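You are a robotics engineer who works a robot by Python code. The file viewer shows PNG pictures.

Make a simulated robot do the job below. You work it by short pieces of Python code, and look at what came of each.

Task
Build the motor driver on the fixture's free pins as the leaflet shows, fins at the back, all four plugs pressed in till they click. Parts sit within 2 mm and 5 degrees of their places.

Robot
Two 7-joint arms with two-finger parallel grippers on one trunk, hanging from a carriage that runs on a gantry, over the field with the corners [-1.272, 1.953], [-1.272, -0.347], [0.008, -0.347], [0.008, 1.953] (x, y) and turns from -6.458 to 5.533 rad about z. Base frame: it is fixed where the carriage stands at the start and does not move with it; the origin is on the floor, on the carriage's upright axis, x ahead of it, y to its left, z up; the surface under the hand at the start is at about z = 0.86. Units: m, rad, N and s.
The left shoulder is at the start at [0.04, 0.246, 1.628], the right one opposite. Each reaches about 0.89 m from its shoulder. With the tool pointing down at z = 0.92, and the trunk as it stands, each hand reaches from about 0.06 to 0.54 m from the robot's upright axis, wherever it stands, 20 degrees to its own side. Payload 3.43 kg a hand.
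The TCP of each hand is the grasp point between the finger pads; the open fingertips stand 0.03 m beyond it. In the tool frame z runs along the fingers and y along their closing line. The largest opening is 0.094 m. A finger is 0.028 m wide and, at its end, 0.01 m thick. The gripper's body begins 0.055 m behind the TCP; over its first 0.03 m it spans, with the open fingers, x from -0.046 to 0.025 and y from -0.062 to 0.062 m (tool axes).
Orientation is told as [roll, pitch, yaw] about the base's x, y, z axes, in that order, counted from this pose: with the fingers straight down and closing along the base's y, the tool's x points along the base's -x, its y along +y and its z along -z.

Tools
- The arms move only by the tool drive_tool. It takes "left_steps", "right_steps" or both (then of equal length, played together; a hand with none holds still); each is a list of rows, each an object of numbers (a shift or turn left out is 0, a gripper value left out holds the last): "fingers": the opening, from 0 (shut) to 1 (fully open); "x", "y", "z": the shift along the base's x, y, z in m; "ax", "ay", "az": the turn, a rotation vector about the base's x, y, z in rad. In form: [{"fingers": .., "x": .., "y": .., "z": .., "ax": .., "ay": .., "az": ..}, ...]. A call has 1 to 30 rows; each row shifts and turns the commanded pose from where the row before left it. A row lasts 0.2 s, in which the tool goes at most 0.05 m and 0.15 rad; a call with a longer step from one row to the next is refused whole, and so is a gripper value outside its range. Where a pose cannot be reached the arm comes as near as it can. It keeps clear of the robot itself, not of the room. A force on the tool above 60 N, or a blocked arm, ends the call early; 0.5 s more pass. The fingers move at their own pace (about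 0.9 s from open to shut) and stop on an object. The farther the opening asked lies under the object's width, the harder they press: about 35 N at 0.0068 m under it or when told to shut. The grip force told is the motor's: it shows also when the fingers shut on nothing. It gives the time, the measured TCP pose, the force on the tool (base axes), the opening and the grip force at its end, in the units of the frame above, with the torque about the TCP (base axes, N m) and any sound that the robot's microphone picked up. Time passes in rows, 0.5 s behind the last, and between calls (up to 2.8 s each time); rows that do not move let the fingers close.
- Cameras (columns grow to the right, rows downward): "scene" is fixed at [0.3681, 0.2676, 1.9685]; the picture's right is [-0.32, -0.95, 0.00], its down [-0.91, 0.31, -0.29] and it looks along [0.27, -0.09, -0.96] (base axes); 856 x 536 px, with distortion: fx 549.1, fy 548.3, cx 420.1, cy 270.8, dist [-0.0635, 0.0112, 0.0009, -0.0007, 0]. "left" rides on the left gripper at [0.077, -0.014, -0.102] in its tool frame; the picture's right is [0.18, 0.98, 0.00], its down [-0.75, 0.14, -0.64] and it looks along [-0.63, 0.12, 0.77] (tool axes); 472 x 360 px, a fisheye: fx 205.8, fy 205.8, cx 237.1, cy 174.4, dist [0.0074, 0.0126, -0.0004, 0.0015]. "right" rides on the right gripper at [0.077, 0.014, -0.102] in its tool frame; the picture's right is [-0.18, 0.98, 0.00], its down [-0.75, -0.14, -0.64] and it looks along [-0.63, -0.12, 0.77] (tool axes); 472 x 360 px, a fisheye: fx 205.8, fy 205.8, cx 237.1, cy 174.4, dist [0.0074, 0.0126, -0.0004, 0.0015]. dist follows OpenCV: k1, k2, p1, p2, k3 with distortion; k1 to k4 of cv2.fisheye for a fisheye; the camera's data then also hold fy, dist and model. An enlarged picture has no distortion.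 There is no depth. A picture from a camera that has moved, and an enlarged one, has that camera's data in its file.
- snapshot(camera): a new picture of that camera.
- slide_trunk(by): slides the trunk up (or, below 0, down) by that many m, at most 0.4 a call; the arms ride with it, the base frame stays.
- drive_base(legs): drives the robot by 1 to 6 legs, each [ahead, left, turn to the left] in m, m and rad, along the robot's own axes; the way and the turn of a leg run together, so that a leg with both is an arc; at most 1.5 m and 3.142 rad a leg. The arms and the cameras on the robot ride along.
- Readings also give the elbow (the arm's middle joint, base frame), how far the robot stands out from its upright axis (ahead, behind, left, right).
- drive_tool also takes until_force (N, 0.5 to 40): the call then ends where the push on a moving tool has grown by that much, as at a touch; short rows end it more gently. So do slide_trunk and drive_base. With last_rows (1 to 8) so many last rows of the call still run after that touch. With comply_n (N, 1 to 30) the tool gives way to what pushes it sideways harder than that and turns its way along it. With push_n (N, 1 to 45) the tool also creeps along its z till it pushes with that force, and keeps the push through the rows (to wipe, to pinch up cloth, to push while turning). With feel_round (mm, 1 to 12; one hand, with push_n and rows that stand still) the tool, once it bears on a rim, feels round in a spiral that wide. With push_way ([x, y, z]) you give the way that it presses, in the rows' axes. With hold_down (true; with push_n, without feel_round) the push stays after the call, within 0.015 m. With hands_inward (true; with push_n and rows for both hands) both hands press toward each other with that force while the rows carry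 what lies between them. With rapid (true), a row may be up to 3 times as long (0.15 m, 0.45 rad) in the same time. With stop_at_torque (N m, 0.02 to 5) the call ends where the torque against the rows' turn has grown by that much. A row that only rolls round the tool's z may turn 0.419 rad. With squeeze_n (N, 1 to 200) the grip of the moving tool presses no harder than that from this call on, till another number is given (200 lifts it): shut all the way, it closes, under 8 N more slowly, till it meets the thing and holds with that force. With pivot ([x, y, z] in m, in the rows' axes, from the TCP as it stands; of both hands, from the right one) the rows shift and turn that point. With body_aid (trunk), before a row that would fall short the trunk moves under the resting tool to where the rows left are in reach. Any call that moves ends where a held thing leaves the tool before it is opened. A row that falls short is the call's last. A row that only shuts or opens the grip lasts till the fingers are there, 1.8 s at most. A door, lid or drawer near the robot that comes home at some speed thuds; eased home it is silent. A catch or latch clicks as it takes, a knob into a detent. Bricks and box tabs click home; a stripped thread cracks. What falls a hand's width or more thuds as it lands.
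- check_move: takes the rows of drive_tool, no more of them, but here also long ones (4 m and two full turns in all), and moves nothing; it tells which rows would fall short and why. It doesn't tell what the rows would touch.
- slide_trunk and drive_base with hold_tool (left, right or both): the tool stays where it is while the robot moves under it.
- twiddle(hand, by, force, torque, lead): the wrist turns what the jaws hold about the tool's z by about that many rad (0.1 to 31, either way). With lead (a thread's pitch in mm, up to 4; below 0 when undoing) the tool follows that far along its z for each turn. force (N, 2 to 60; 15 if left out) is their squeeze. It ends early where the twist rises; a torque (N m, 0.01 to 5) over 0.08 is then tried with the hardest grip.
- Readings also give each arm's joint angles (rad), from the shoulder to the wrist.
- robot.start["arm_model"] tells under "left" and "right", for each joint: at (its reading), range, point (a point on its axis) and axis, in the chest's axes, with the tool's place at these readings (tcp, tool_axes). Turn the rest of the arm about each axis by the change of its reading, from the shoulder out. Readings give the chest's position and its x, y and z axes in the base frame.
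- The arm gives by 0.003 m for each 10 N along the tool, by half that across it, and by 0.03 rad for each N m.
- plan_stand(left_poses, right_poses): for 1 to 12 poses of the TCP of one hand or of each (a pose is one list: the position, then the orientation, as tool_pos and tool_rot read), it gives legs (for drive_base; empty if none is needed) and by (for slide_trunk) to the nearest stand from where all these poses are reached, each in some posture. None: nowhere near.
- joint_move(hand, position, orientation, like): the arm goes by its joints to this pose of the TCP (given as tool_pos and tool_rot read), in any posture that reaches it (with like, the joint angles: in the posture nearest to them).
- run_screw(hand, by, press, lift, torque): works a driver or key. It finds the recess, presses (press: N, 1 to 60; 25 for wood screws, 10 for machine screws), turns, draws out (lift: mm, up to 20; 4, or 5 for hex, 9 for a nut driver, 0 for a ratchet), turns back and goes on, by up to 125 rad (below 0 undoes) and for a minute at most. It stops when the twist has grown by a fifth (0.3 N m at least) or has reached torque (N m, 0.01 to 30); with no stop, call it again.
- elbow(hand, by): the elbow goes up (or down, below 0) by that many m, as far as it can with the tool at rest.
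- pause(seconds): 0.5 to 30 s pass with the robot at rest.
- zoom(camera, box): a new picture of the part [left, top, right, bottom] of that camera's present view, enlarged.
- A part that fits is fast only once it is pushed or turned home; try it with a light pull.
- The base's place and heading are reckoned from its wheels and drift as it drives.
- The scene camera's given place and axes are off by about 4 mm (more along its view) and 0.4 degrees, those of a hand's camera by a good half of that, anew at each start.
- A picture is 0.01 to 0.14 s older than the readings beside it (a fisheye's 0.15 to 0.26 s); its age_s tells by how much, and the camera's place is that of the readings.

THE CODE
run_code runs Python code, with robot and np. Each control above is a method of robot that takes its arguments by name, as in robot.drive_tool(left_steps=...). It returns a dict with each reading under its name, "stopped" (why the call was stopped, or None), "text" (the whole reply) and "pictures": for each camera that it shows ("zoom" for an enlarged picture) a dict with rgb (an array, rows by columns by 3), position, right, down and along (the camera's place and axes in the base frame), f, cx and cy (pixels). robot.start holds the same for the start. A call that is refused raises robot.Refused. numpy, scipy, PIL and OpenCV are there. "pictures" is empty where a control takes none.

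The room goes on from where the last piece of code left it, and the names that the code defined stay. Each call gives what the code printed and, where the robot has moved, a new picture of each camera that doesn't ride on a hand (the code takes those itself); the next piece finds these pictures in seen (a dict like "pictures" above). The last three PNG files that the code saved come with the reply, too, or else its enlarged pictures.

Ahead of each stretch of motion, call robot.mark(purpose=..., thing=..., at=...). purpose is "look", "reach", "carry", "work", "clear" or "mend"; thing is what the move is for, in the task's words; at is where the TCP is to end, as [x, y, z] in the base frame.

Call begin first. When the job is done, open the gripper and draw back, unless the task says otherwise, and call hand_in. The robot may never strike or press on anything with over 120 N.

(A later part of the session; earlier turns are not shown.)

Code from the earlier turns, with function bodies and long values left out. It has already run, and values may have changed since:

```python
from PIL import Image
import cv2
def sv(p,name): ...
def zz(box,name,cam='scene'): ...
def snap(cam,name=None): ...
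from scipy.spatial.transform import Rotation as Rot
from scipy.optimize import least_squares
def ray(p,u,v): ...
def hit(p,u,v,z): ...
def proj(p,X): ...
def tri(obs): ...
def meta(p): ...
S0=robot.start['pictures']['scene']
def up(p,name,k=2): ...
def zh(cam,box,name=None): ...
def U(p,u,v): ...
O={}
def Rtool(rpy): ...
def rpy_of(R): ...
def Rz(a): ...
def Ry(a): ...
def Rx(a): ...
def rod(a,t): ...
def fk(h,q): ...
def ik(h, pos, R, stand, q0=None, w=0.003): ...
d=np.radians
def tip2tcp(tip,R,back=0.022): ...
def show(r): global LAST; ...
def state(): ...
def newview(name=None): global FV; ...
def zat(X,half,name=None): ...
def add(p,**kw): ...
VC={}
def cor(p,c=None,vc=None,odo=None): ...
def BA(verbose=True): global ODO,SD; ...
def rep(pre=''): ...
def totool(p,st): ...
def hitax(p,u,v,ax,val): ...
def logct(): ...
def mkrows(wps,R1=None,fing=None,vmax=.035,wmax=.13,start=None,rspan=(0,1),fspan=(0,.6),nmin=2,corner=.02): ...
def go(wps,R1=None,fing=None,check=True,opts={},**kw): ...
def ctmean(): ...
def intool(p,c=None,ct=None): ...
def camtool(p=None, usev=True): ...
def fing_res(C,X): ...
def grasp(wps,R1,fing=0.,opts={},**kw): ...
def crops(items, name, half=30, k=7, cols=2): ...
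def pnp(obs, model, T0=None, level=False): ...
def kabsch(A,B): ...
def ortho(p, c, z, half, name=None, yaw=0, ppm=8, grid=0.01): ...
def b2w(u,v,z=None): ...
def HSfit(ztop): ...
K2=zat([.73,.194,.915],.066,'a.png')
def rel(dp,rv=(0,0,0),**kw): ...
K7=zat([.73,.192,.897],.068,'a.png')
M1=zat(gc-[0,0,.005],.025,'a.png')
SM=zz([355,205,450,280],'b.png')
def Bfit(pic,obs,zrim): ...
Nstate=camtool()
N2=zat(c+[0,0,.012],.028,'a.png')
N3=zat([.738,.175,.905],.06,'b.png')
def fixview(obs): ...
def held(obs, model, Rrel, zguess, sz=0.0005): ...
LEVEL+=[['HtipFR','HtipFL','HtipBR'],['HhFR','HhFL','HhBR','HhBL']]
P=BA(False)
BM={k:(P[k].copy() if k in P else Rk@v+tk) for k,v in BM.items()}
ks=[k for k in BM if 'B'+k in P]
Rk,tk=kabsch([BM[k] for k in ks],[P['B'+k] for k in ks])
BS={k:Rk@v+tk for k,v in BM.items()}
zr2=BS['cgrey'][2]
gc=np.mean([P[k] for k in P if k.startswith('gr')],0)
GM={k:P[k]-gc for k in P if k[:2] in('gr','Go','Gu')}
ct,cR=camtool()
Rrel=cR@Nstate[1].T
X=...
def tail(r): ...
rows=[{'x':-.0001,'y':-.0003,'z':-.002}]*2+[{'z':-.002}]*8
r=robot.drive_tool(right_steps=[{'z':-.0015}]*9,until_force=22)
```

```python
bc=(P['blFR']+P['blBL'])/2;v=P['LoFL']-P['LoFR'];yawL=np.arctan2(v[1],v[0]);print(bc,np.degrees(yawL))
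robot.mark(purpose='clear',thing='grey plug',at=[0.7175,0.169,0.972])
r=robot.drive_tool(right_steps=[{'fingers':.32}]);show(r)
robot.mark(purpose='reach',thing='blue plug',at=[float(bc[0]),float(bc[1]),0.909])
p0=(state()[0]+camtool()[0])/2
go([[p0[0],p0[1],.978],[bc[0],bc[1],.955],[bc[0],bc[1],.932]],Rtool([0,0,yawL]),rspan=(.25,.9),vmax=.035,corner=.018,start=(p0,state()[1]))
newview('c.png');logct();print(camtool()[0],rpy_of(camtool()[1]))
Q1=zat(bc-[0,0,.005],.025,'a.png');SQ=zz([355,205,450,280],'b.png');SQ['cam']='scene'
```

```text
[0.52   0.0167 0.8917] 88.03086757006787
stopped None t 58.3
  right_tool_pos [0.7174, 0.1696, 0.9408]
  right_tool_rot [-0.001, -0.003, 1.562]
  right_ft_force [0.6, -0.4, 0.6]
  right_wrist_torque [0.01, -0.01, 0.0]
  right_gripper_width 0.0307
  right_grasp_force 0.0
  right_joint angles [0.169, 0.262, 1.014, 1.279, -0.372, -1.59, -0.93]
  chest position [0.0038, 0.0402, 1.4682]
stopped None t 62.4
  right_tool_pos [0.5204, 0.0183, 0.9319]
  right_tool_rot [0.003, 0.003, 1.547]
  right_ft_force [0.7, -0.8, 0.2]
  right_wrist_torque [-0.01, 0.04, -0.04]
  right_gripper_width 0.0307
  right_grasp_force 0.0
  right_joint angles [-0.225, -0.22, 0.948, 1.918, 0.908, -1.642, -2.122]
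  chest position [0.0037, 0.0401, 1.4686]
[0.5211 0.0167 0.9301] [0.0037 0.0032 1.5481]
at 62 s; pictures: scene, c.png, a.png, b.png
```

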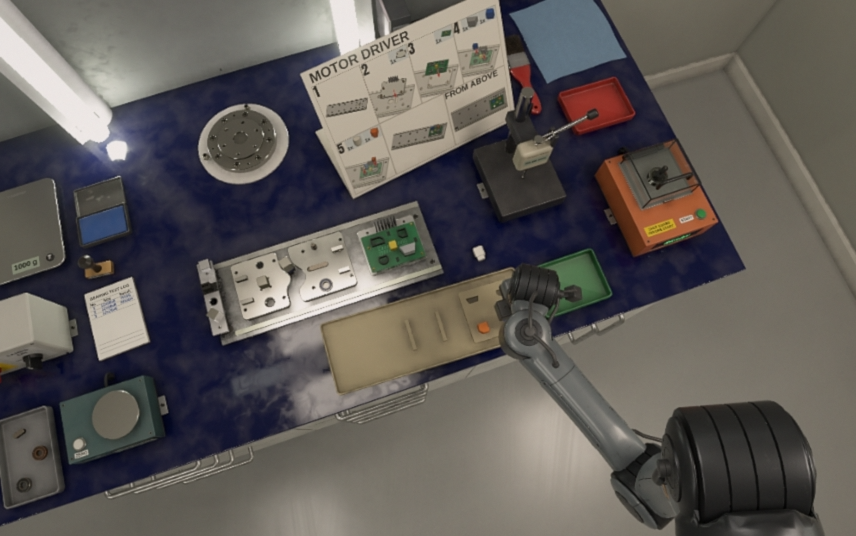

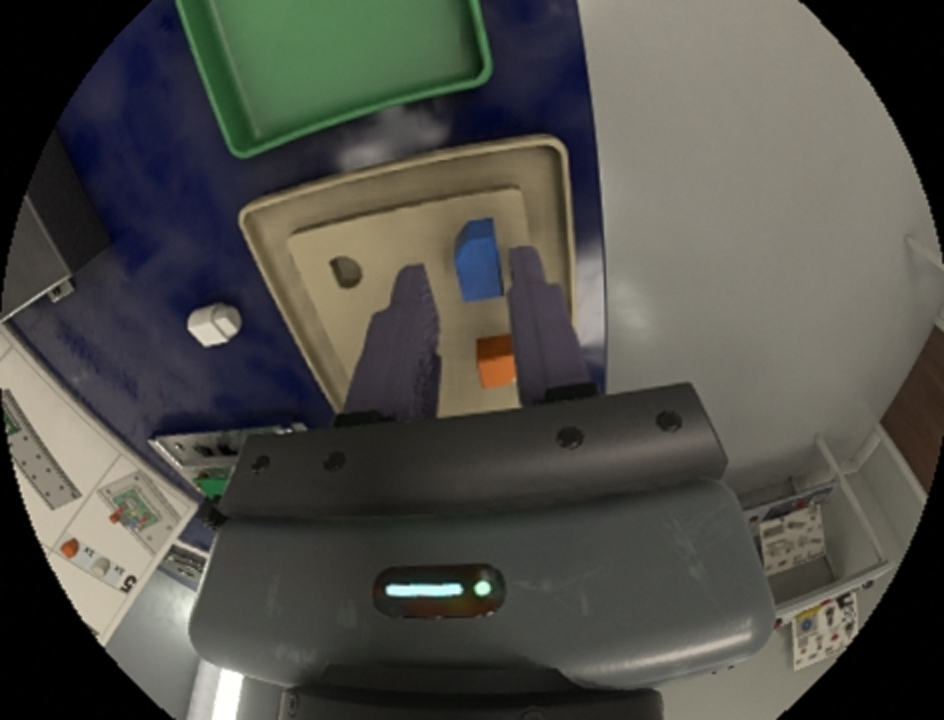

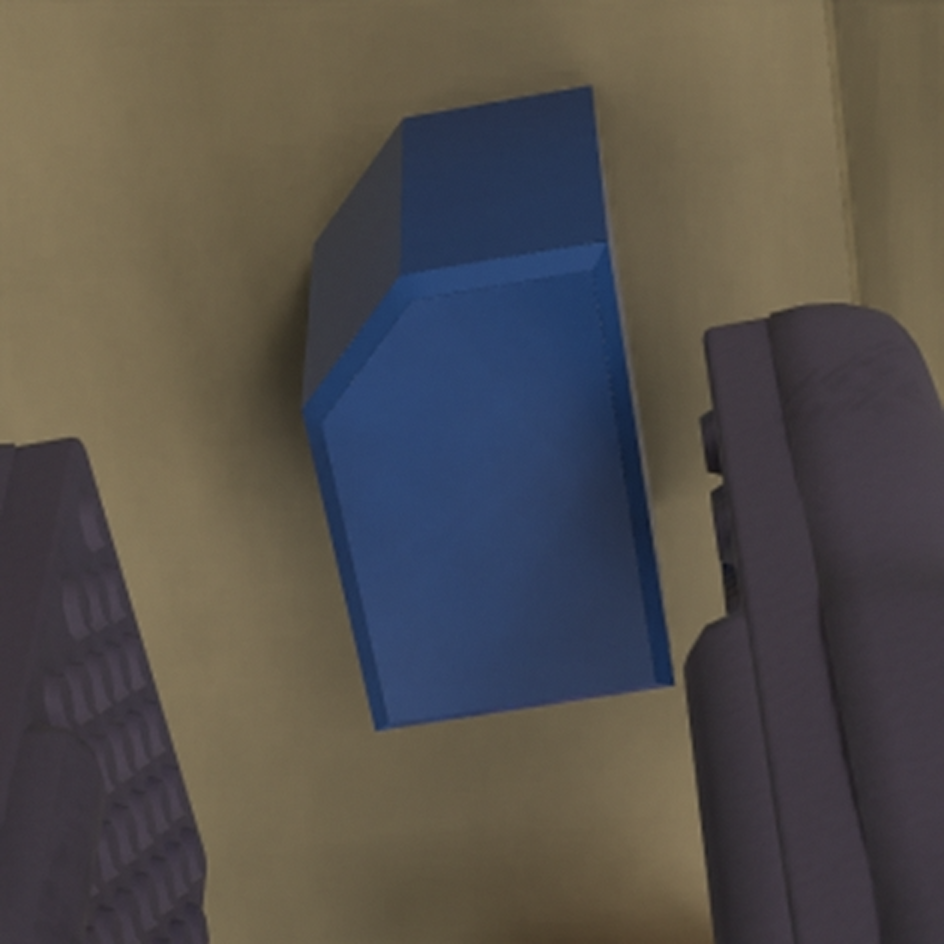

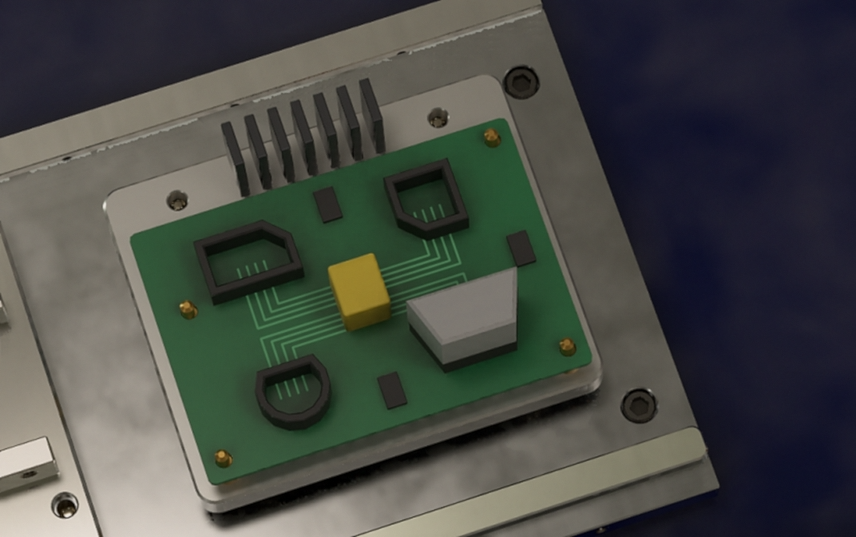

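```python
fixview([(Q1,P[k],uv) for k,uv in dict(LoFR=(608,240),LoFL=(675,686),LoBL=(376,731),blFR=(596,268)).items()]);print(camtool()[0])
zt=P['LoFR'][2];zb=(P['LuBL'][2]+P['LuFL'][2])/2
LM={k:hit(cor(Q1),*U(Q1,*uv)[1:],zt)-bc for k,uv in dict(oFR=(608,240),oFL=(675,686),oBL=(376,731),ocR=(402,274),ocB=(303,409)).items()}
for k,uv in dict(uFR=(592,86),ucR=(404,118),ucB=(315,245)).items(): LM[k]=hit(cor(Q1),*U(Q1,*uv)[1:],zb)-bc
for k in LM: print(k,LM[k]*1000)
Q2=zat([.675,.027,.870],.022)
r=grasp([[bc[0],bc[1]+.0005,.908]],Rtool([0,0,yawL]),start=camtool(),vmax=.01)
newview();logct();print(camtool()[0],rpy_of(camtool()[1]))
Q3=zat(bc-[0,0,.012],.025,'a.png');Q4=zat([.55,.045,.88],.055);Qstate=((state()[0]+camtool()[0])/2,camtool()[1])
if r['stopped'] is None and .014<r['right_gripper_width']<.019:
    c=BS['cblue']+[-.0003,-.0005,0]
    robot.mark(purpose='carry',thing='blue plug',at=[float(c[0]),float(c[1]),0.943])
    p0=Qstate[0]
    go([[p0[0],p0[1],.975],[c[0]-.0005,c[1]+.0005,.985],[c[0]-.0005,c[1]+.0005,.959]],Rtool([0,0,d(89.8)]),rspan=(.35,.9),vmax=.03,corner=.03,start=Qstate)
    newview();logct();print(camtool()[0],rpy_of(camtool()[1]))
    Q5=zat(c+[0,0,.012],.028,'b.png');Q6=zat([.745,.185,.905],.055,'c.png')
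```

```text
view fix [ 0.94  0.37  1.86  0.26 -0.19  0.13] res [ 0.1 -0.9  0.3  0.2  0.3  0.5 -1.   0.2]
[0.5221 0.0171 0.932 ]
oFR [ -9.151  -13.4705  -0.9266]
oFL [-8.2011 14.0862 -0.9266]
oBL [ 9.3526 13.4673 -0.9266]
ocR [  1.6959 -13.878   -0.9266]
ocB [ 8.5958 -7.4479 -0.9266]
uFR [ -9.1893 -13.6693 -21.2528]
ucR [  1.7125 -14.0846 -21.2528]
ucB [  8.5346  -7.6621 -21.2528]
stopped None t 64.7
  right_tool_pos [0.5181, 0.0189, 0.9073]
  right_tool_rot [0.004, 0.0, 1.532]
  right_ft_force [0.6, -1.1, 0.0]
  right_wrist_torque [-0.02, -0.01, 0.0]
  right_gripper_width 0.0162
  right_grasp_force 35.4
  right_joint angles [-0.131, -0.241, 1.011, 1.834, 1.066, -1.555, -2.328]
  chest position [0.0018, 0.0396, 1.4677]
[0.5173 0.0171 0.9083] [0.0036 0.0001 1.5295]
stopped None t 68.8
  right_tool_pos [0.7608, 0.2223, 0.9599]
  right_tool_rot [-0.003, 0.002, 1.564]
  right_ft_force [-0.3, 0.1, 0.3]
  right_wrist_torque [0.02, 0.0, 0.0]
  right_gripper_width 0.0162
  right_grasp_force 34.9
  right_joint angles [0.445, 0.389, 0.761, 0.937, 0.757, -1.494, -1.861]
  chest position [0.0037, 0.0385, 1.4682]
[0.7609 0.2202 0.9604] [-0.0035 -0.0004  1.5665]
at 69 s; pictures: scene, a.png, b.png, c.png
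```

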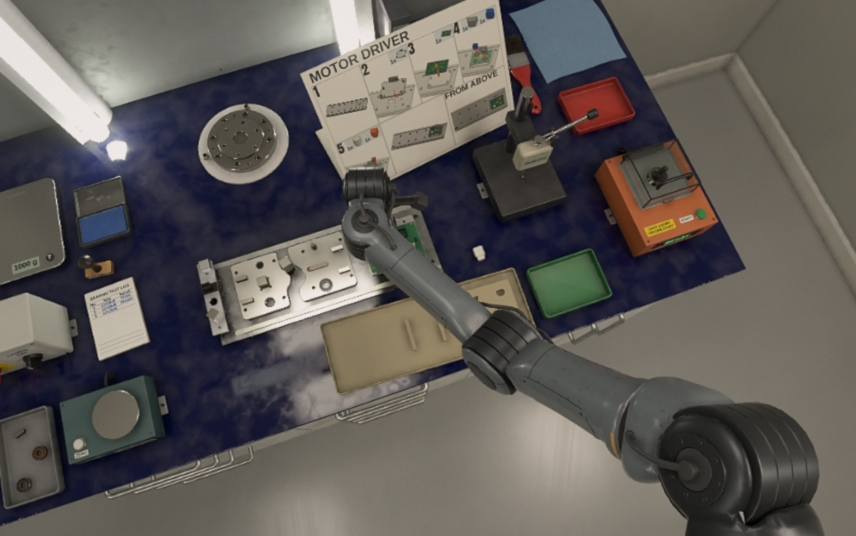

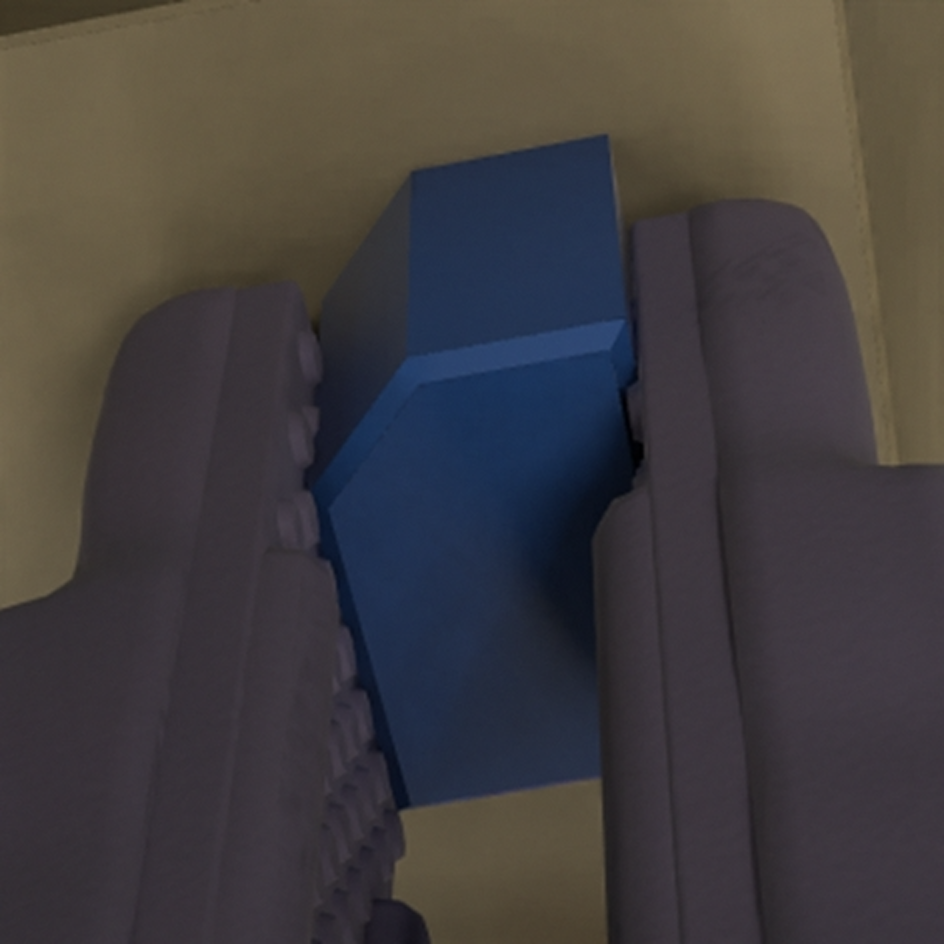

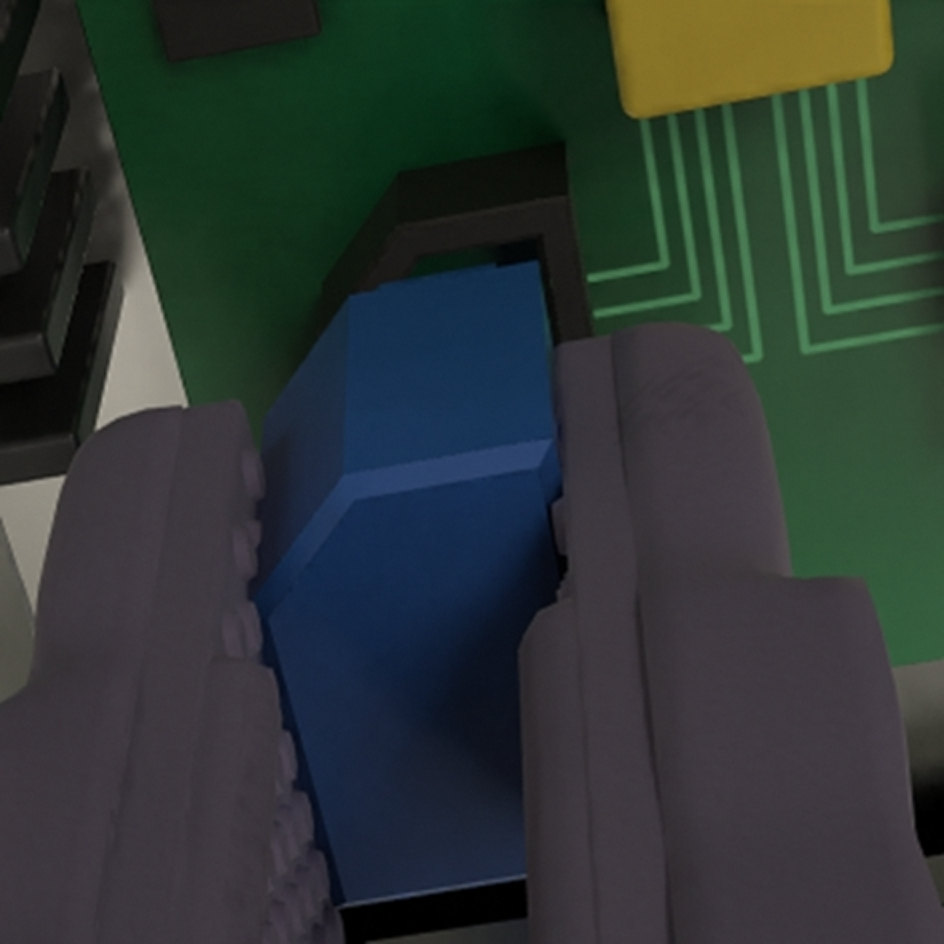

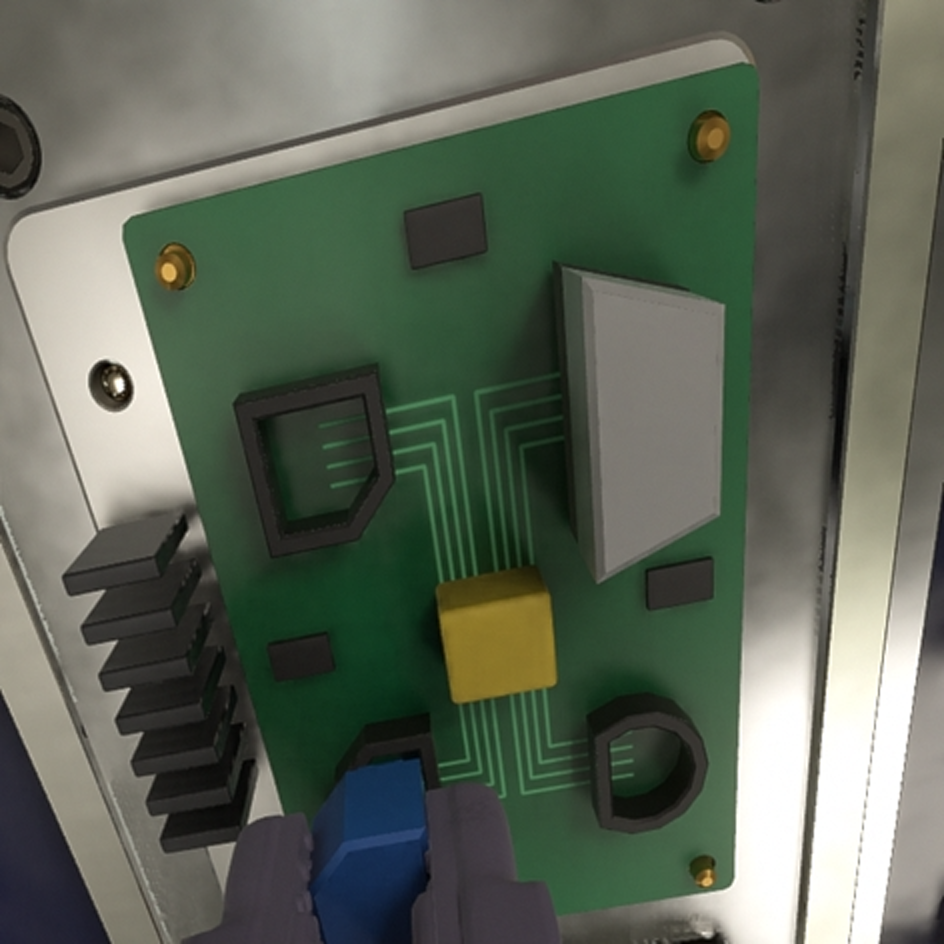

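```python
BS['soBR']=P['BsoBR']
fixview([(Q6,BS['soBL'],(273,558)),(Q6,BS['soBR'],(233,405)),(Q6,BS['swBL'],(599,827)),(Q6,BS['swBR'],(594,733)),(Q6,P['HtipBR'],(168,271)),(Q6,P['HtipFR'],(715,139)),(Q6,P['HtipFL'],(706,881)),(Q5,BS['iblue3'],(541,236)),(Q5,BS['iblue2'],(418,255))])
ct,cR=camtool();Rrel=cR@Qstate[1].T;print(ct,rpy_of(cR),np.degrees(Rot.from_matrix(Rrel).as_rotvec()))
X=held([(Q5,'uFR',(538,263)),(Q5,'ucR',(350,296)),(Q5,'oFR',(551,438)),(Q5,'ocR',(344,473))],LM,Rrel,ct[2]-(.9078-bc[2]))
print(X,(BS['cblue']-X)*1000)
for k,uv in (('iblue3',(541,236)),('iblue2',(418,255))): print(k,(hit(cor(Q5),*U(Q5,*uv)[1:],zr2)-BS[k])*1000)
a=hit(cor(Q5),*U(Q5,538,263)[1:],X[2]-.0213);b=hit(cor(Q5),*U(Q5,350,296)[1:],X[2]-.0213);print(a,b,hit(cor(Q5),*U(Q5,568,195)[1:],zr2),hit(cor(Q5),*U(Q5,398,225)[1:],zr2))
print(np.degrees(np.arctan2(*(BS['cblue']-BS['corange'])[[1,0]])))
```

```text
view fix [ 0.16 -0.17  0.03  0.17  0.01 -0.46] res [-1.6 -0.4  1.5 -1.6 -0.2  0.4 -0.2  1.7  0.8  0.2 -0.3 -0.2  0.1 -0.5 -2.  -0.3  1.2  1.2]
[0.7611 0.2201 0.9604] [-0.0035 -0.0005  1.566 ] [ 0.0269 -0.4058  2.094 ]
held res [ 0.5 -0.6  0.3 -0.  -0.  -0.  -0.9  0.7 -0.4]
[0.7621 0.2187 0.9441] [ -1.3698   3.4729 -38.9174]
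iblue3 [-0.2708  0.0395  0.113 ]
iblue2 [ 0.1174 -0.2647  0.1351]
[0.7536 0.2048 0.9228] [0.7645 0.2047 0.9228] [0.752  0.2087 0.9053] [0.7629 0.2086 0.9053]
89.75061330410315
at 69 s; pictures: none, as the robot has not moved
```

```python
robot.mark(purpose='work',thing='blue plug',at=[0.7595,0.2245,0.943])
rel([-.0014,.0034,-.006],[.003,0,.001],vmax=.003)
newview();logct();print(camtool()[0],rpy_of(camtool()[1]))
Q7=zat(BS['cblue']+[0,-.006,.008],.024,'a.png');Q8=zat([.745,.185,.905],.055,'b.png')
```

```text
stopped None t 70.0
  right_tool_pos [0.7593, 0.2254, 0.9527]
  right_tool_rot [-0.004, -0.005, 1.571]
  right_ft_force [0.1, -0.8, -0.2]
  right_wrist_torque [-0.02, -0.03, 0.01]
  right_gripper_width 0.0164
  right_grasp_force 34.3
  right_joint angles [0.457, 0.38, 0.778, 0.915, 0.738, -1.464, -1.855]
  chest position [0.0037, 0.0386, 1.4682]
[0.76   0.223  0.9524] [-0.0041 -0.0034  1.5699]
at 70 s; pictures: scene, a.png, b.png
```

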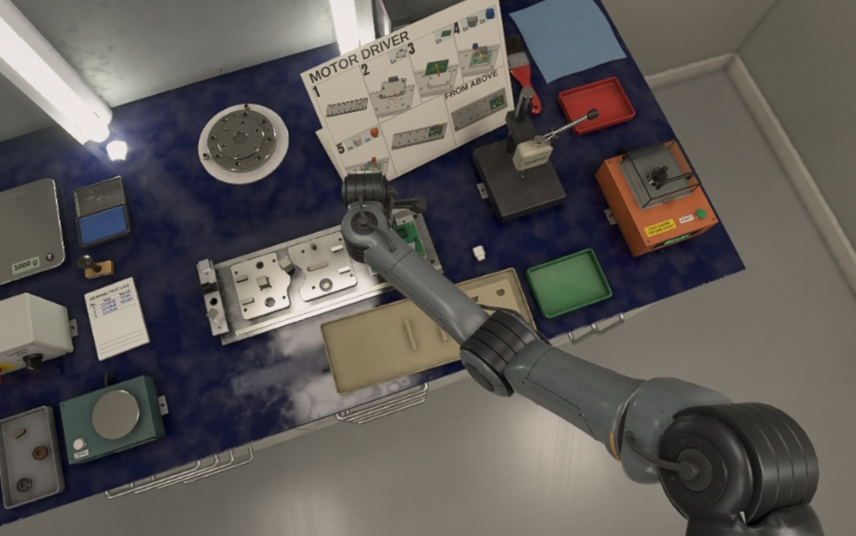

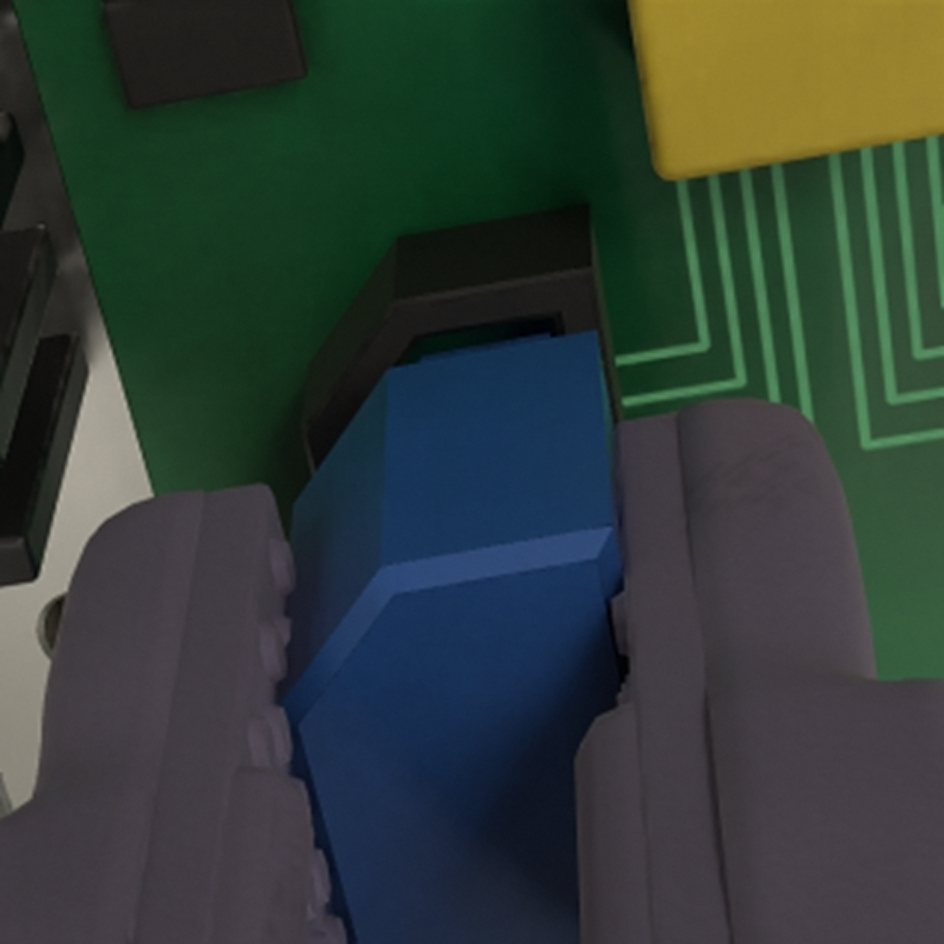

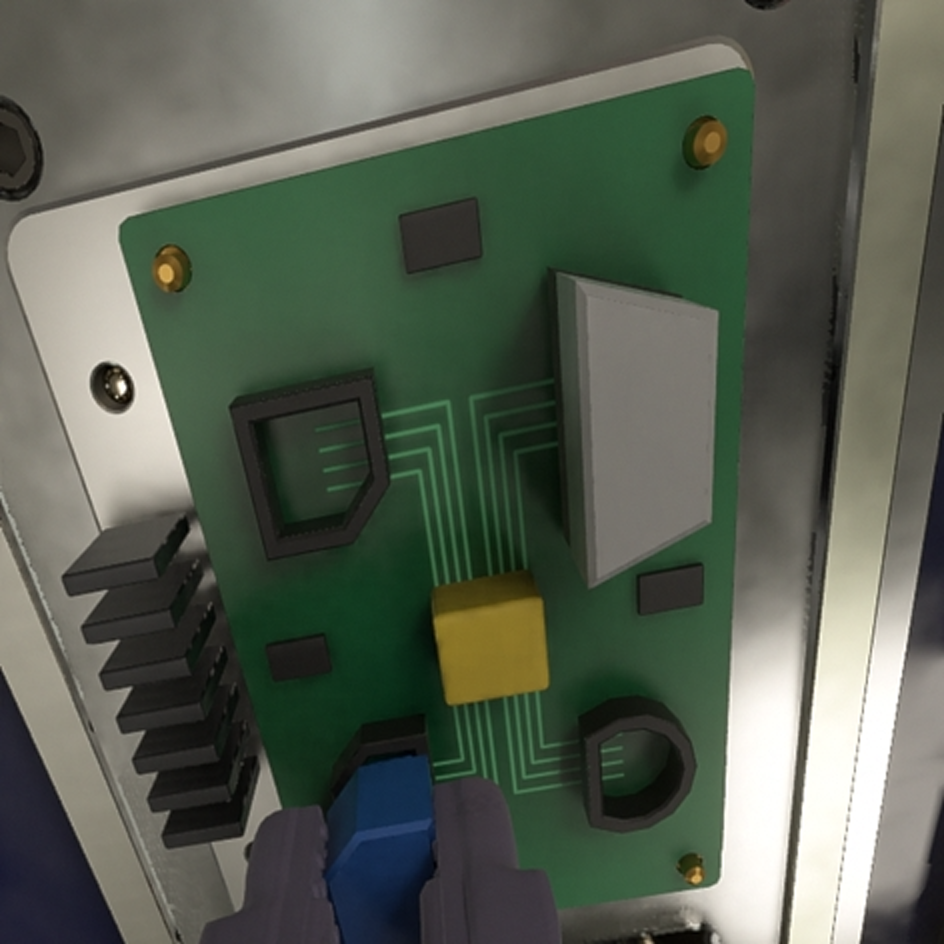

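```python
fixview([(Q8,BS['soBL'],(269,560)),(Q8,BS['soBR'],(229,408)),(Q8,BS['swBL'],(591,826)),(Q8,BS['swBR'],(586,734)),(Q8,P['HtipBR'],(165,273)),(Q8,P['HtipFR'],(712,143)),(Q8,P['HtipFL'],(695,878)),(Q7,BS['iblue3'],(562,314)),(Q7,BS['iblue2'],(418,336))])
ct,cR=camtool();Rrel=cR@Qstate[1].T
X=held([(Q7,'uFR',(598,332)),(Q7,'ucR',(388,369)),(Q7,'oFR',(613,527)),(Q7,'ocR',(381,566))],LM,Rrel,ct[2]-(.9078-bc[2]))
e=BS['cblue']-X;print(ct,X,e*1000)
if np.abs(e[:2]).max()<.0012:
    rows=[{'x':float(e[0]),'y':float(e[1]),'z':-.0005}]+[{'z':-.0015}]*8
    r=robot.drive_tool(right_steps=rows,until_force=6);show(r);tail(r)
    newview();logct();print(camtool()[0],rpy_of(camtool()[1]))
    Q9=zat(BS['cblue']+[0,-.006,.008],.024,'a.png')
```

```text
view fix [-0.51  0.3   0.17  0.3   0.04  0.78] res [-0.4  0.   1.8 -1.7  0.   0.2  0.4  1.8 -0.2  0.5 -2.6 -0.4  0.4 -0.3 -1.2 -0.4  2.8  0.8]
held res [ 0.1 -0.2  0.9  0.2 -0.6 -0.3 -0.2  0.3  0.1]
[0.7594 0.2233 0.9526] [0.7604 0.2218 0.9365] [  0.3414   0.3686 -31.3535]
stopped stopped in row 6 (right hand): the force on the tool changed by as much as was asked; the commanded pose now lies on the row's line, as far along as the tool got t 71.7
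  right_tool_pos [0.7596, 0.2251, 0.9501]
  right_tool_rot [-0.004, -0.005, 1.571]
  right_ft_force [-0.6, 0.5, -0.6]
  right_wrist_torque [-0.02, 0.0, -0.04]
  right_gripper_width 0.0164
  right_grasp_force 35.2
  right_joint angles [0.459, 0.379, 0.785, 0.908, 0.73, -1.454, -1.852]
  chest position [0.0037, 0.0385, 1.4681]
["right joints allow a turn about the tool's z of: [6.283, -3.491]", "stopped in row 6 (right hand): the force on the tool changed by as much as was asked; the commanded pose now lies on the row's line, as far along as the tool got"]
[0.7593 0.2232 0.949 ] [-0.0048 -0.0038  1.5703]
at 72 s; pictures: scene, a.png
```

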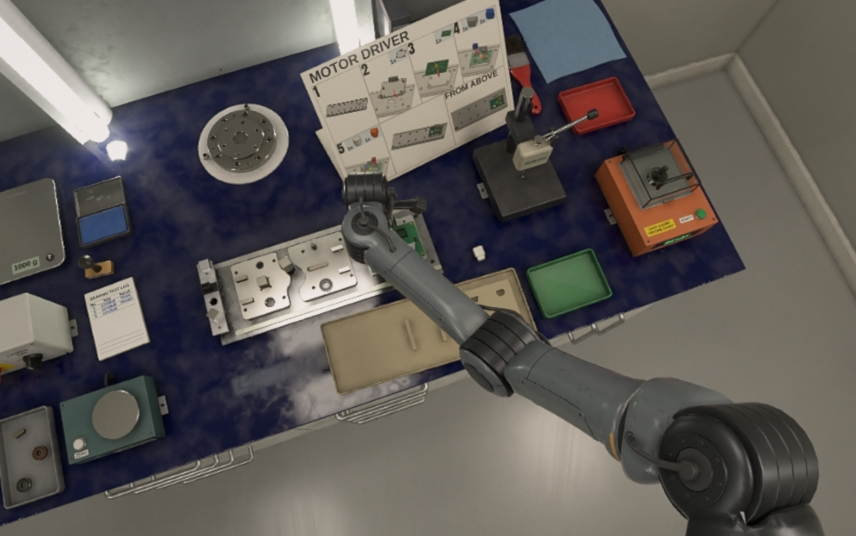

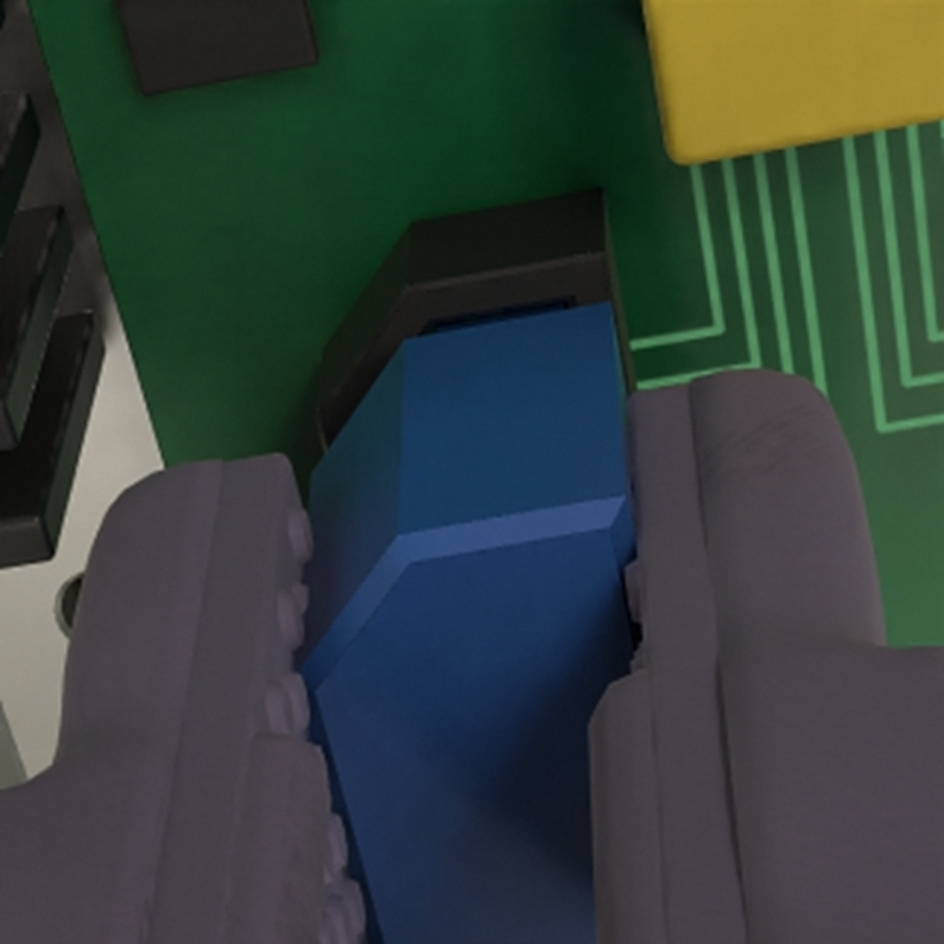

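```python
Q10=zat(BS['cblue']+[-.001,-.011,.001],.011)
im=cv2.resize(Q10['rgb'],None,fx=2,fy=2,interpolation=cv2.INTER_CUBIC);Image.fromarray((255*(im/255.)**.45).astype(np.uint8)).save('a.png')
Q11=zat([.745,.185,.905],.055,'b.png');zz([360,215,410,265],'c.png');
```

```text
at 72 s; pictures: a.png, b.png, c.png
```

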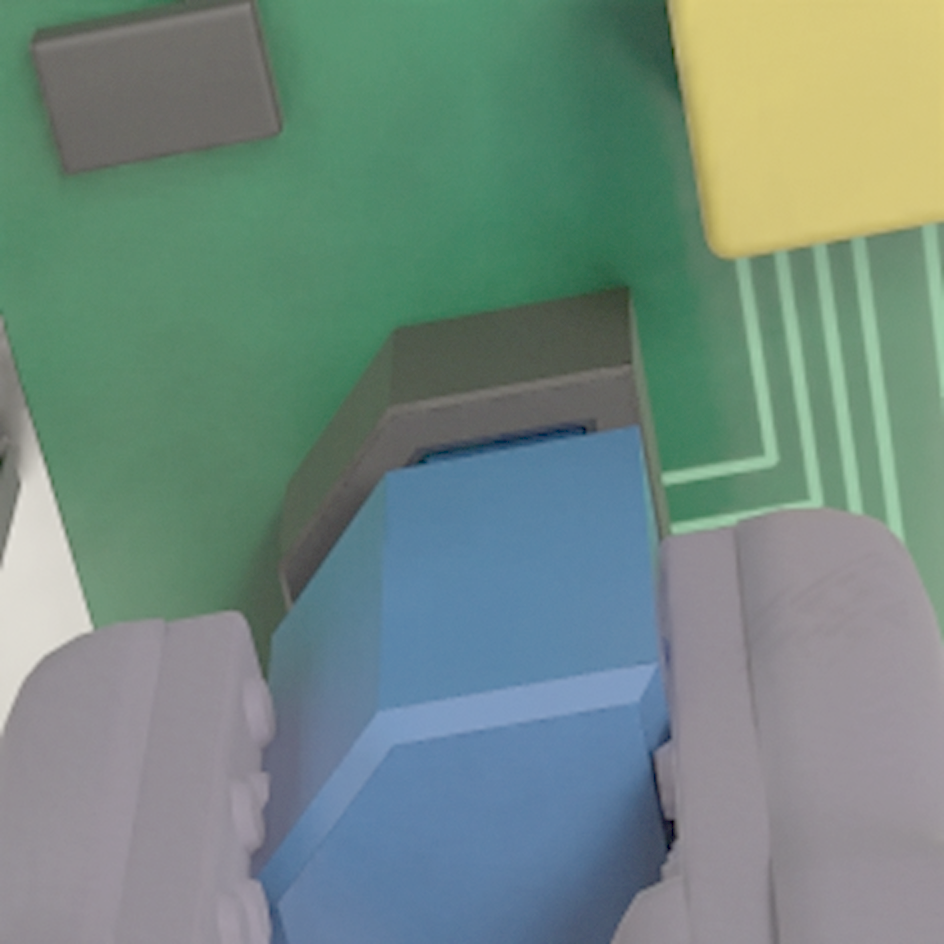

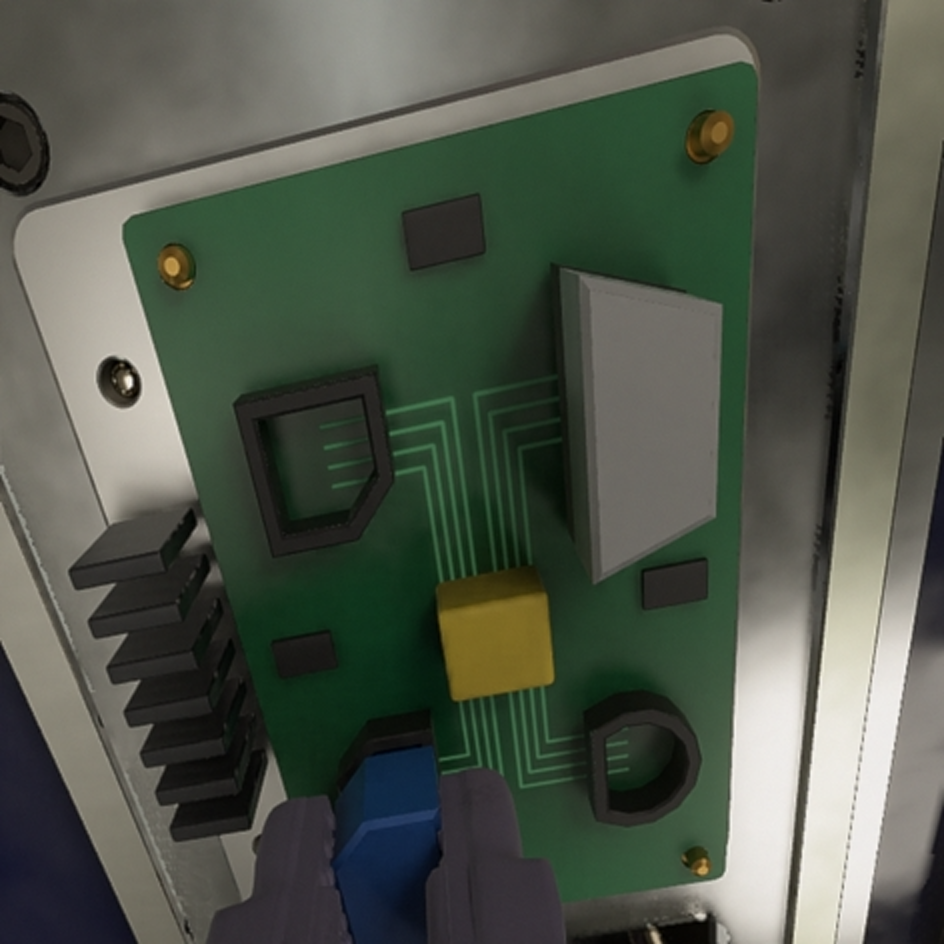

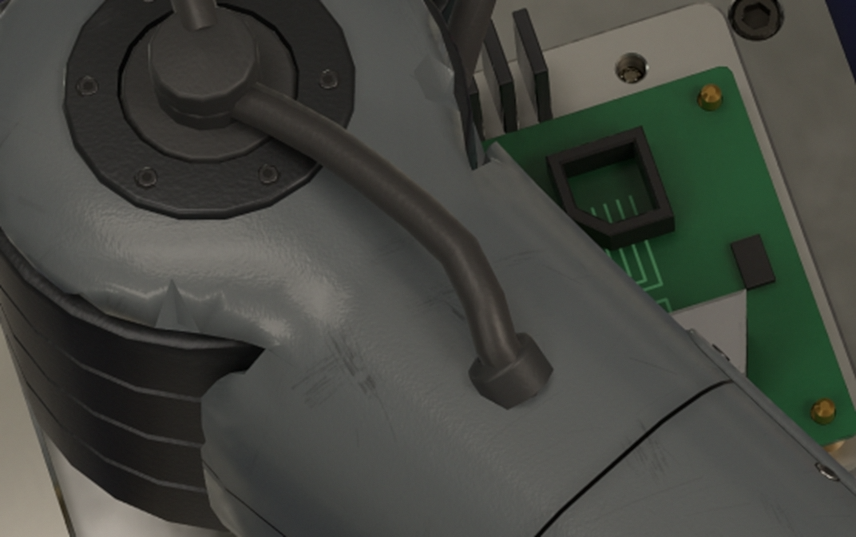

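```python
r=robot.drive_tool(right_steps=[{'z':-.0015}]*10,until_force=22);show(r);tail(r)
newview();logct();print(camtool()[0],rpy_of(camtool()[1]))
Q12=zat(BS['cblue']+[0,-.006,.008],.024,'a.png');Q13=zat([.745,.185,.905],.055,'b.png')
```

```text
stopped stopped in row 10 (right hand): the force on the tool changed by as much as was asked; the commanded pose now lies on the row's line, as far along as the tool got t 74.5
  right_tool_pos [0.7594, 0.2252, 0.9437]
  right_tool_rot [0.001, -0.001, 1.571]
  right_ft_force [0.0, 1.0, -0.2]
  right_wrist_torque [0.0, 0.01, 0.01]
  right_gripper_width 0.0164
  right_grasp_force 35.0
  right_joint angles [0.466, 0.38, 0.794, 0.883, 0.71, -1.438, -1.84]
  chest position [0.0038, 0.0386, 1.468]
["right joints allow a turn about the tool's z of: [6.283, -4.538]", 'heard: snap', "stopped in row 10 (right hand): the force on the tool changed by as much as was asked; the commanded pose now lies on the row's line, as far along as the tool got"]
[0.7588 0.2244 0.9444] [-0.0005 -0.0024  1.5706]
at 74 s; pictures: scene, a.png, b.png
```

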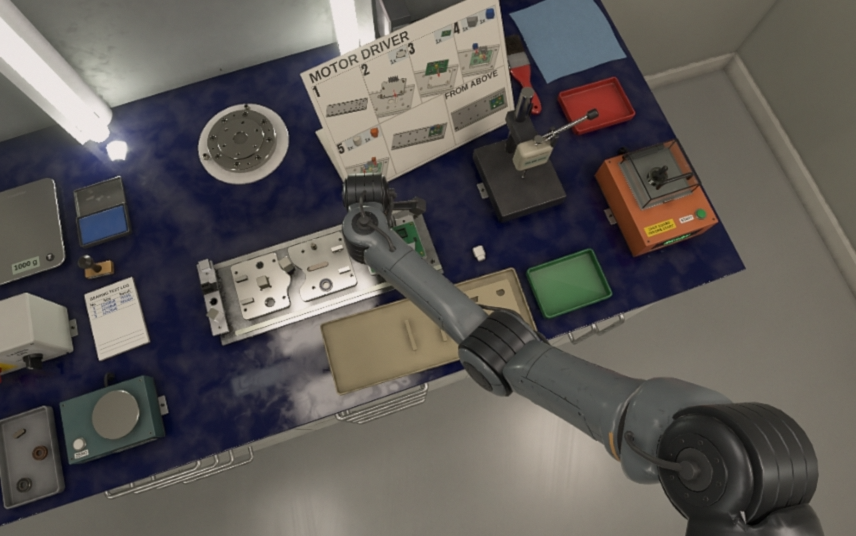

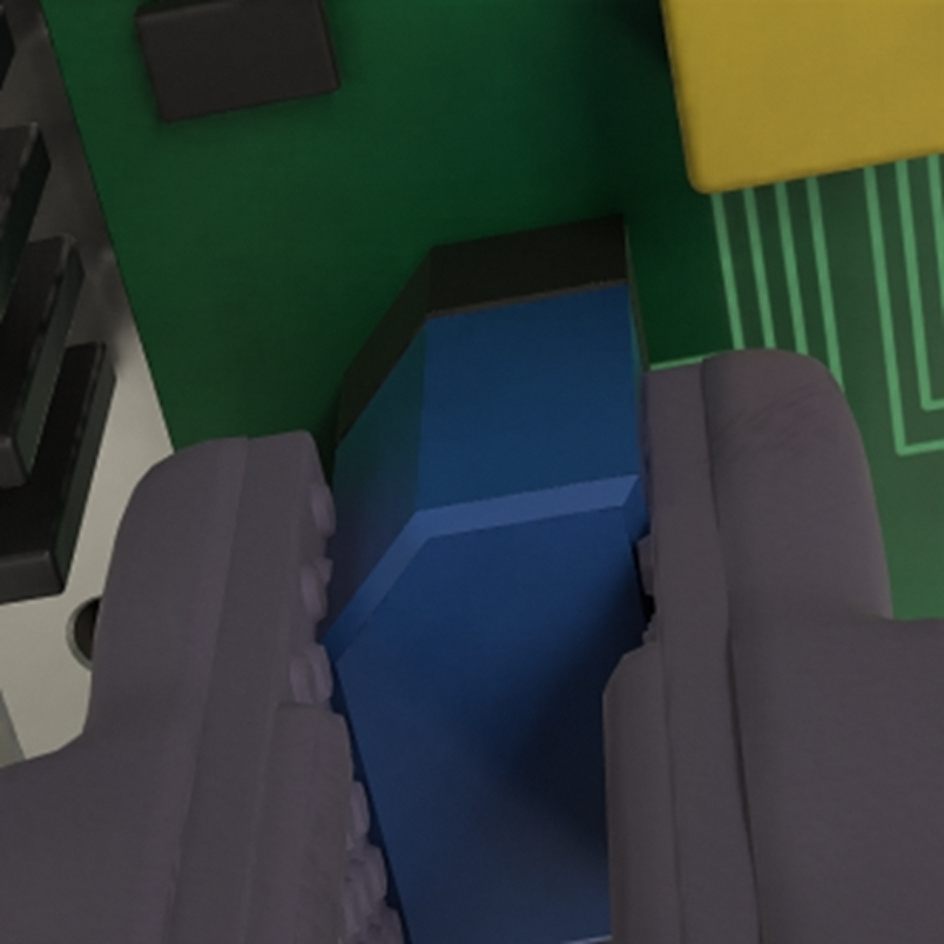

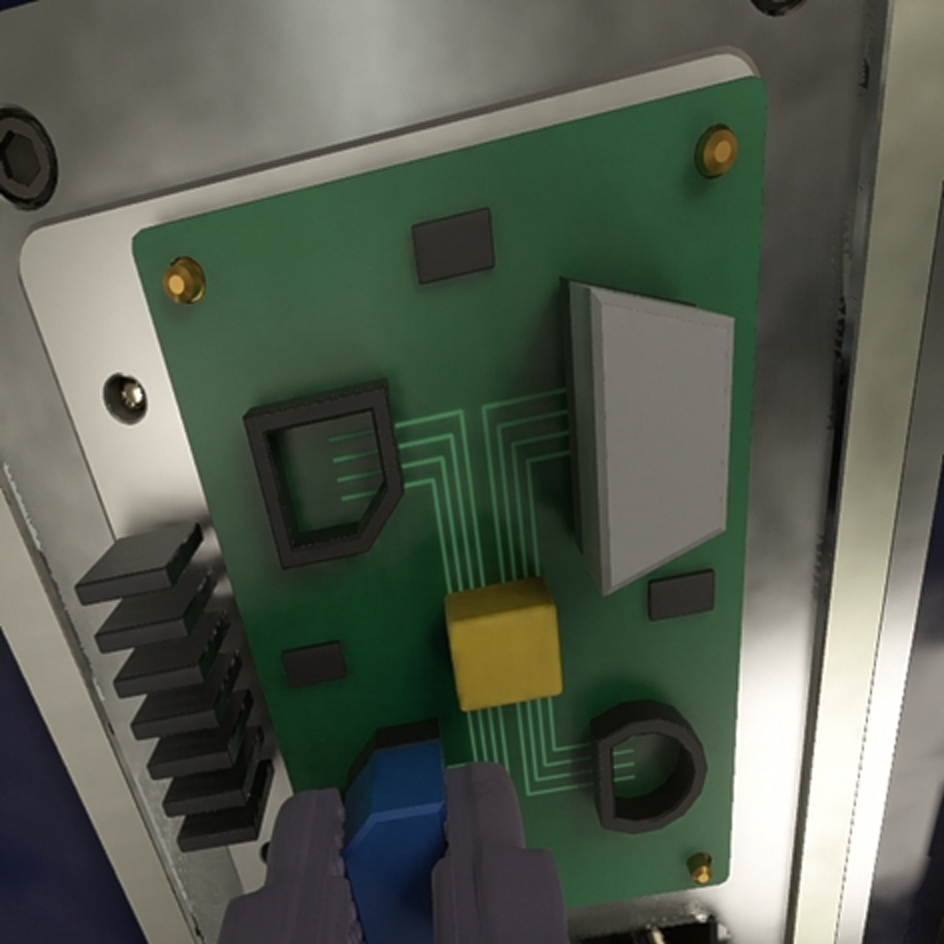

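```python
rep('w')
wf=np.mean([P[k] for k in ('wBR','wBL','wFR','wFL')],0);wy=P['wBL']+P['wFL']-P['wBR']-P['wFR'];wy/=np.linalg.norm(wy)
wn=np.cross([1,0,0],wy);wa=wf-.0076*wn;print(wf,wn,wa)
for uv in [(515,150),(548,140),(520,170),(473,152),(502,222),(527,92)]: print(uv,[np.round(hit(cor(S0),*uv,z)[:2],3) for z in (.89,1.0,1.1)])
Rw=Rx(d(-7))@Rtool([0,d(30),0])
Cw=np.array([.6895,wa[1],wa[2]])-.0055*(Rx(d(-7))@[0,0,1]);gw=Cw+.014*Rw[:,0]-.0315*Rw[:,2];print(gw,rpy_of(Rw))
p0=(state()[0]+camtool()[0])/2
pre=gw+[0,0,.032]
rows=mkrows([[p0[0],p0[1],.99],[pre[0],pre[1]+.02,.975],pre],Rw,.36,rspan=(.15,1),fspan=(.3,1),wmax=.145,corner=.02,start=(p0,state()[1]));print(len(rows),robot.check_move(right_steps=rows)['text'])
st=(.0038,.0402,1.296,1.4682)
for p in (gw,pre,gw+[0,0,.08]): print(ik('right',p,Rw,st)[:3])
for psi in (0,20,40):
    Rs=Rz(d(psi))@Rtool([0,d(-60),0]);print(psi,ik('right',np.array([.555,.035,.886])-.0315*Rs[:,2],Rs,st))
```

```text
wBR [0.6888 0.0186 0.877 ] [0.34 0.17 0.28 0.2 ]
wBL [0.6889 0.0349 0.8733] [0.7  0.25 0.11 0.43]
wFR [0.6698 0.0187 0.8768] [0.13 0.03 0.11 0.04]
wFL [0.67   0.0351 0.8731] [0.45 0.03 0.26 0.21]
wtR [0.6617 0.0205 0.8724] [0. 0.]
wtL [0.662  0.0317 0.8697] [0.02 0.02]
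wuR [0.6695 0.0199 0.8737] [0.07 0.07]
wuL [0.6697 0.0327 0.8711] [0.05 0.05]
[0.6794 0.0268 0.8751] [-0.      0.2179  0.976 ] [0.6794 0.0252 0.8676]
(515, 150) [array([ 0.869, -0.129]), array([ 0.818, -0.088]), array([ 0.772, -0.052])]
(548, 140) [array([ 0.868, -0.207]), array([ 0.818, -0.159]), array([ 0.772, -0.115])]
(520, 170) [array([ 0.82 , -0.121]), array([ 0.775, -0.081]), array([ 0.733, -0.045])]
(473, 152) [array([ 0.894, -0.04 ]), array([ 0.841, -0.008]), array([0.793, 0.02 ])]
(502, 222) [array([ 0.72, -0.04]), array([ 0.685, -0.008]), array([0.653, 0.02 ])]
(527, 92) [array([ 0.997, -0.209]), array([ 0.933, -0.161]), array([ 0.876, -0.117])]
[0.6931 0.0287 0.8962] [-0.1408  0.5193 -0.0702]
17 right hand would fall short: row 12, 13, 14, 15, 16, 17 (row 12: the arm would meet the robot's body; short by 0.02 m and 0.14 rad; another posture of the arm reaches the last pose; with body_aid the robot looks for a place from which the rows are in reach)
(array([ 0.183 ,  0.5257,  1.0434,  0.7133,  0.2728, -1.8059, -0.0977]), np.float64(7.704705642490763e-06), np.float64(0.2012482523406971))
(array([ 0.1373,  0.4795,  1.0812,  0.9021,  0.157 , -1.9316,  0.0023]), np.float64(1.3346583414639557e-05), np.float64(0.07549761576352054))
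(array([ 0.1288,  0.45  ,  1.147 ,  1.0531, -0.0013, -1.9971,  0.1229]), np.float64(0.10533568471849451), np.float64(0.010000000001021192))
0 (array([ 0.6615,  1.0002, -2.4147,  1.7637,  0.6706, -1.6974,  2.6228]), np.float64(4.078719943861358e-05), np.float64(0.1508903096602281), array([[ 0.1814,  0.0317,  1.4682],
       [ 0.2516,  0.0119,  1.4682],
       [ 0.3431,  0.0212,  1.4249],
       [ 0.5436,  0.0383,  1.2956],
       [ 0.4055, -0.0034,  1.0502],
       [ 0.3632,  0.0351,  0.9968],
       [ 0.4108,  0.0351,  0.9693]]))
20 (array([-0.8128,  0.656 , -0.4926,  1.666 ,  1.2113, -0.4576,  1.0284]), np.float64(2.3120640309683505e-05), np.float64(0.254740521601051), array([[ 0.1814,  0.0317,  1.4682],
       [ 0.2516,  0.0119,  1.4682],
       [ 0.2954, -0.0612,  1.4128],
       [ 0.3896, -0.2167,  1.2574],
       [ 0.3194, -0.0822,  1.0164],
       [ 0.3748, -0.0306,  0.9968],
       [ 0.4195, -0.0143,  0.9693]]))
40 (array([-0.9035,  0.8112, -0.5379,  1.6057,  1.0996, -0.1961,  1.1332]), np.float64(7.38560476410451e-06), np.float64(0.24837218299614383), array([[ 0.1814,  0.0317,  1.4682],
       [ 0.2516,  0.0119,  1.4682],
       [ 0.3077, -0.061 ,  1.4249],
       [ 0.4297, -0.221 ,  1.2955],
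       [ 0.3636, -0.1436,  1.0296],
       [ 0.408 , -0.0882,  0.9968],
       [ 0.4445, -0.0576,  0.9693]]))
at 74 s; pictures: scene
```

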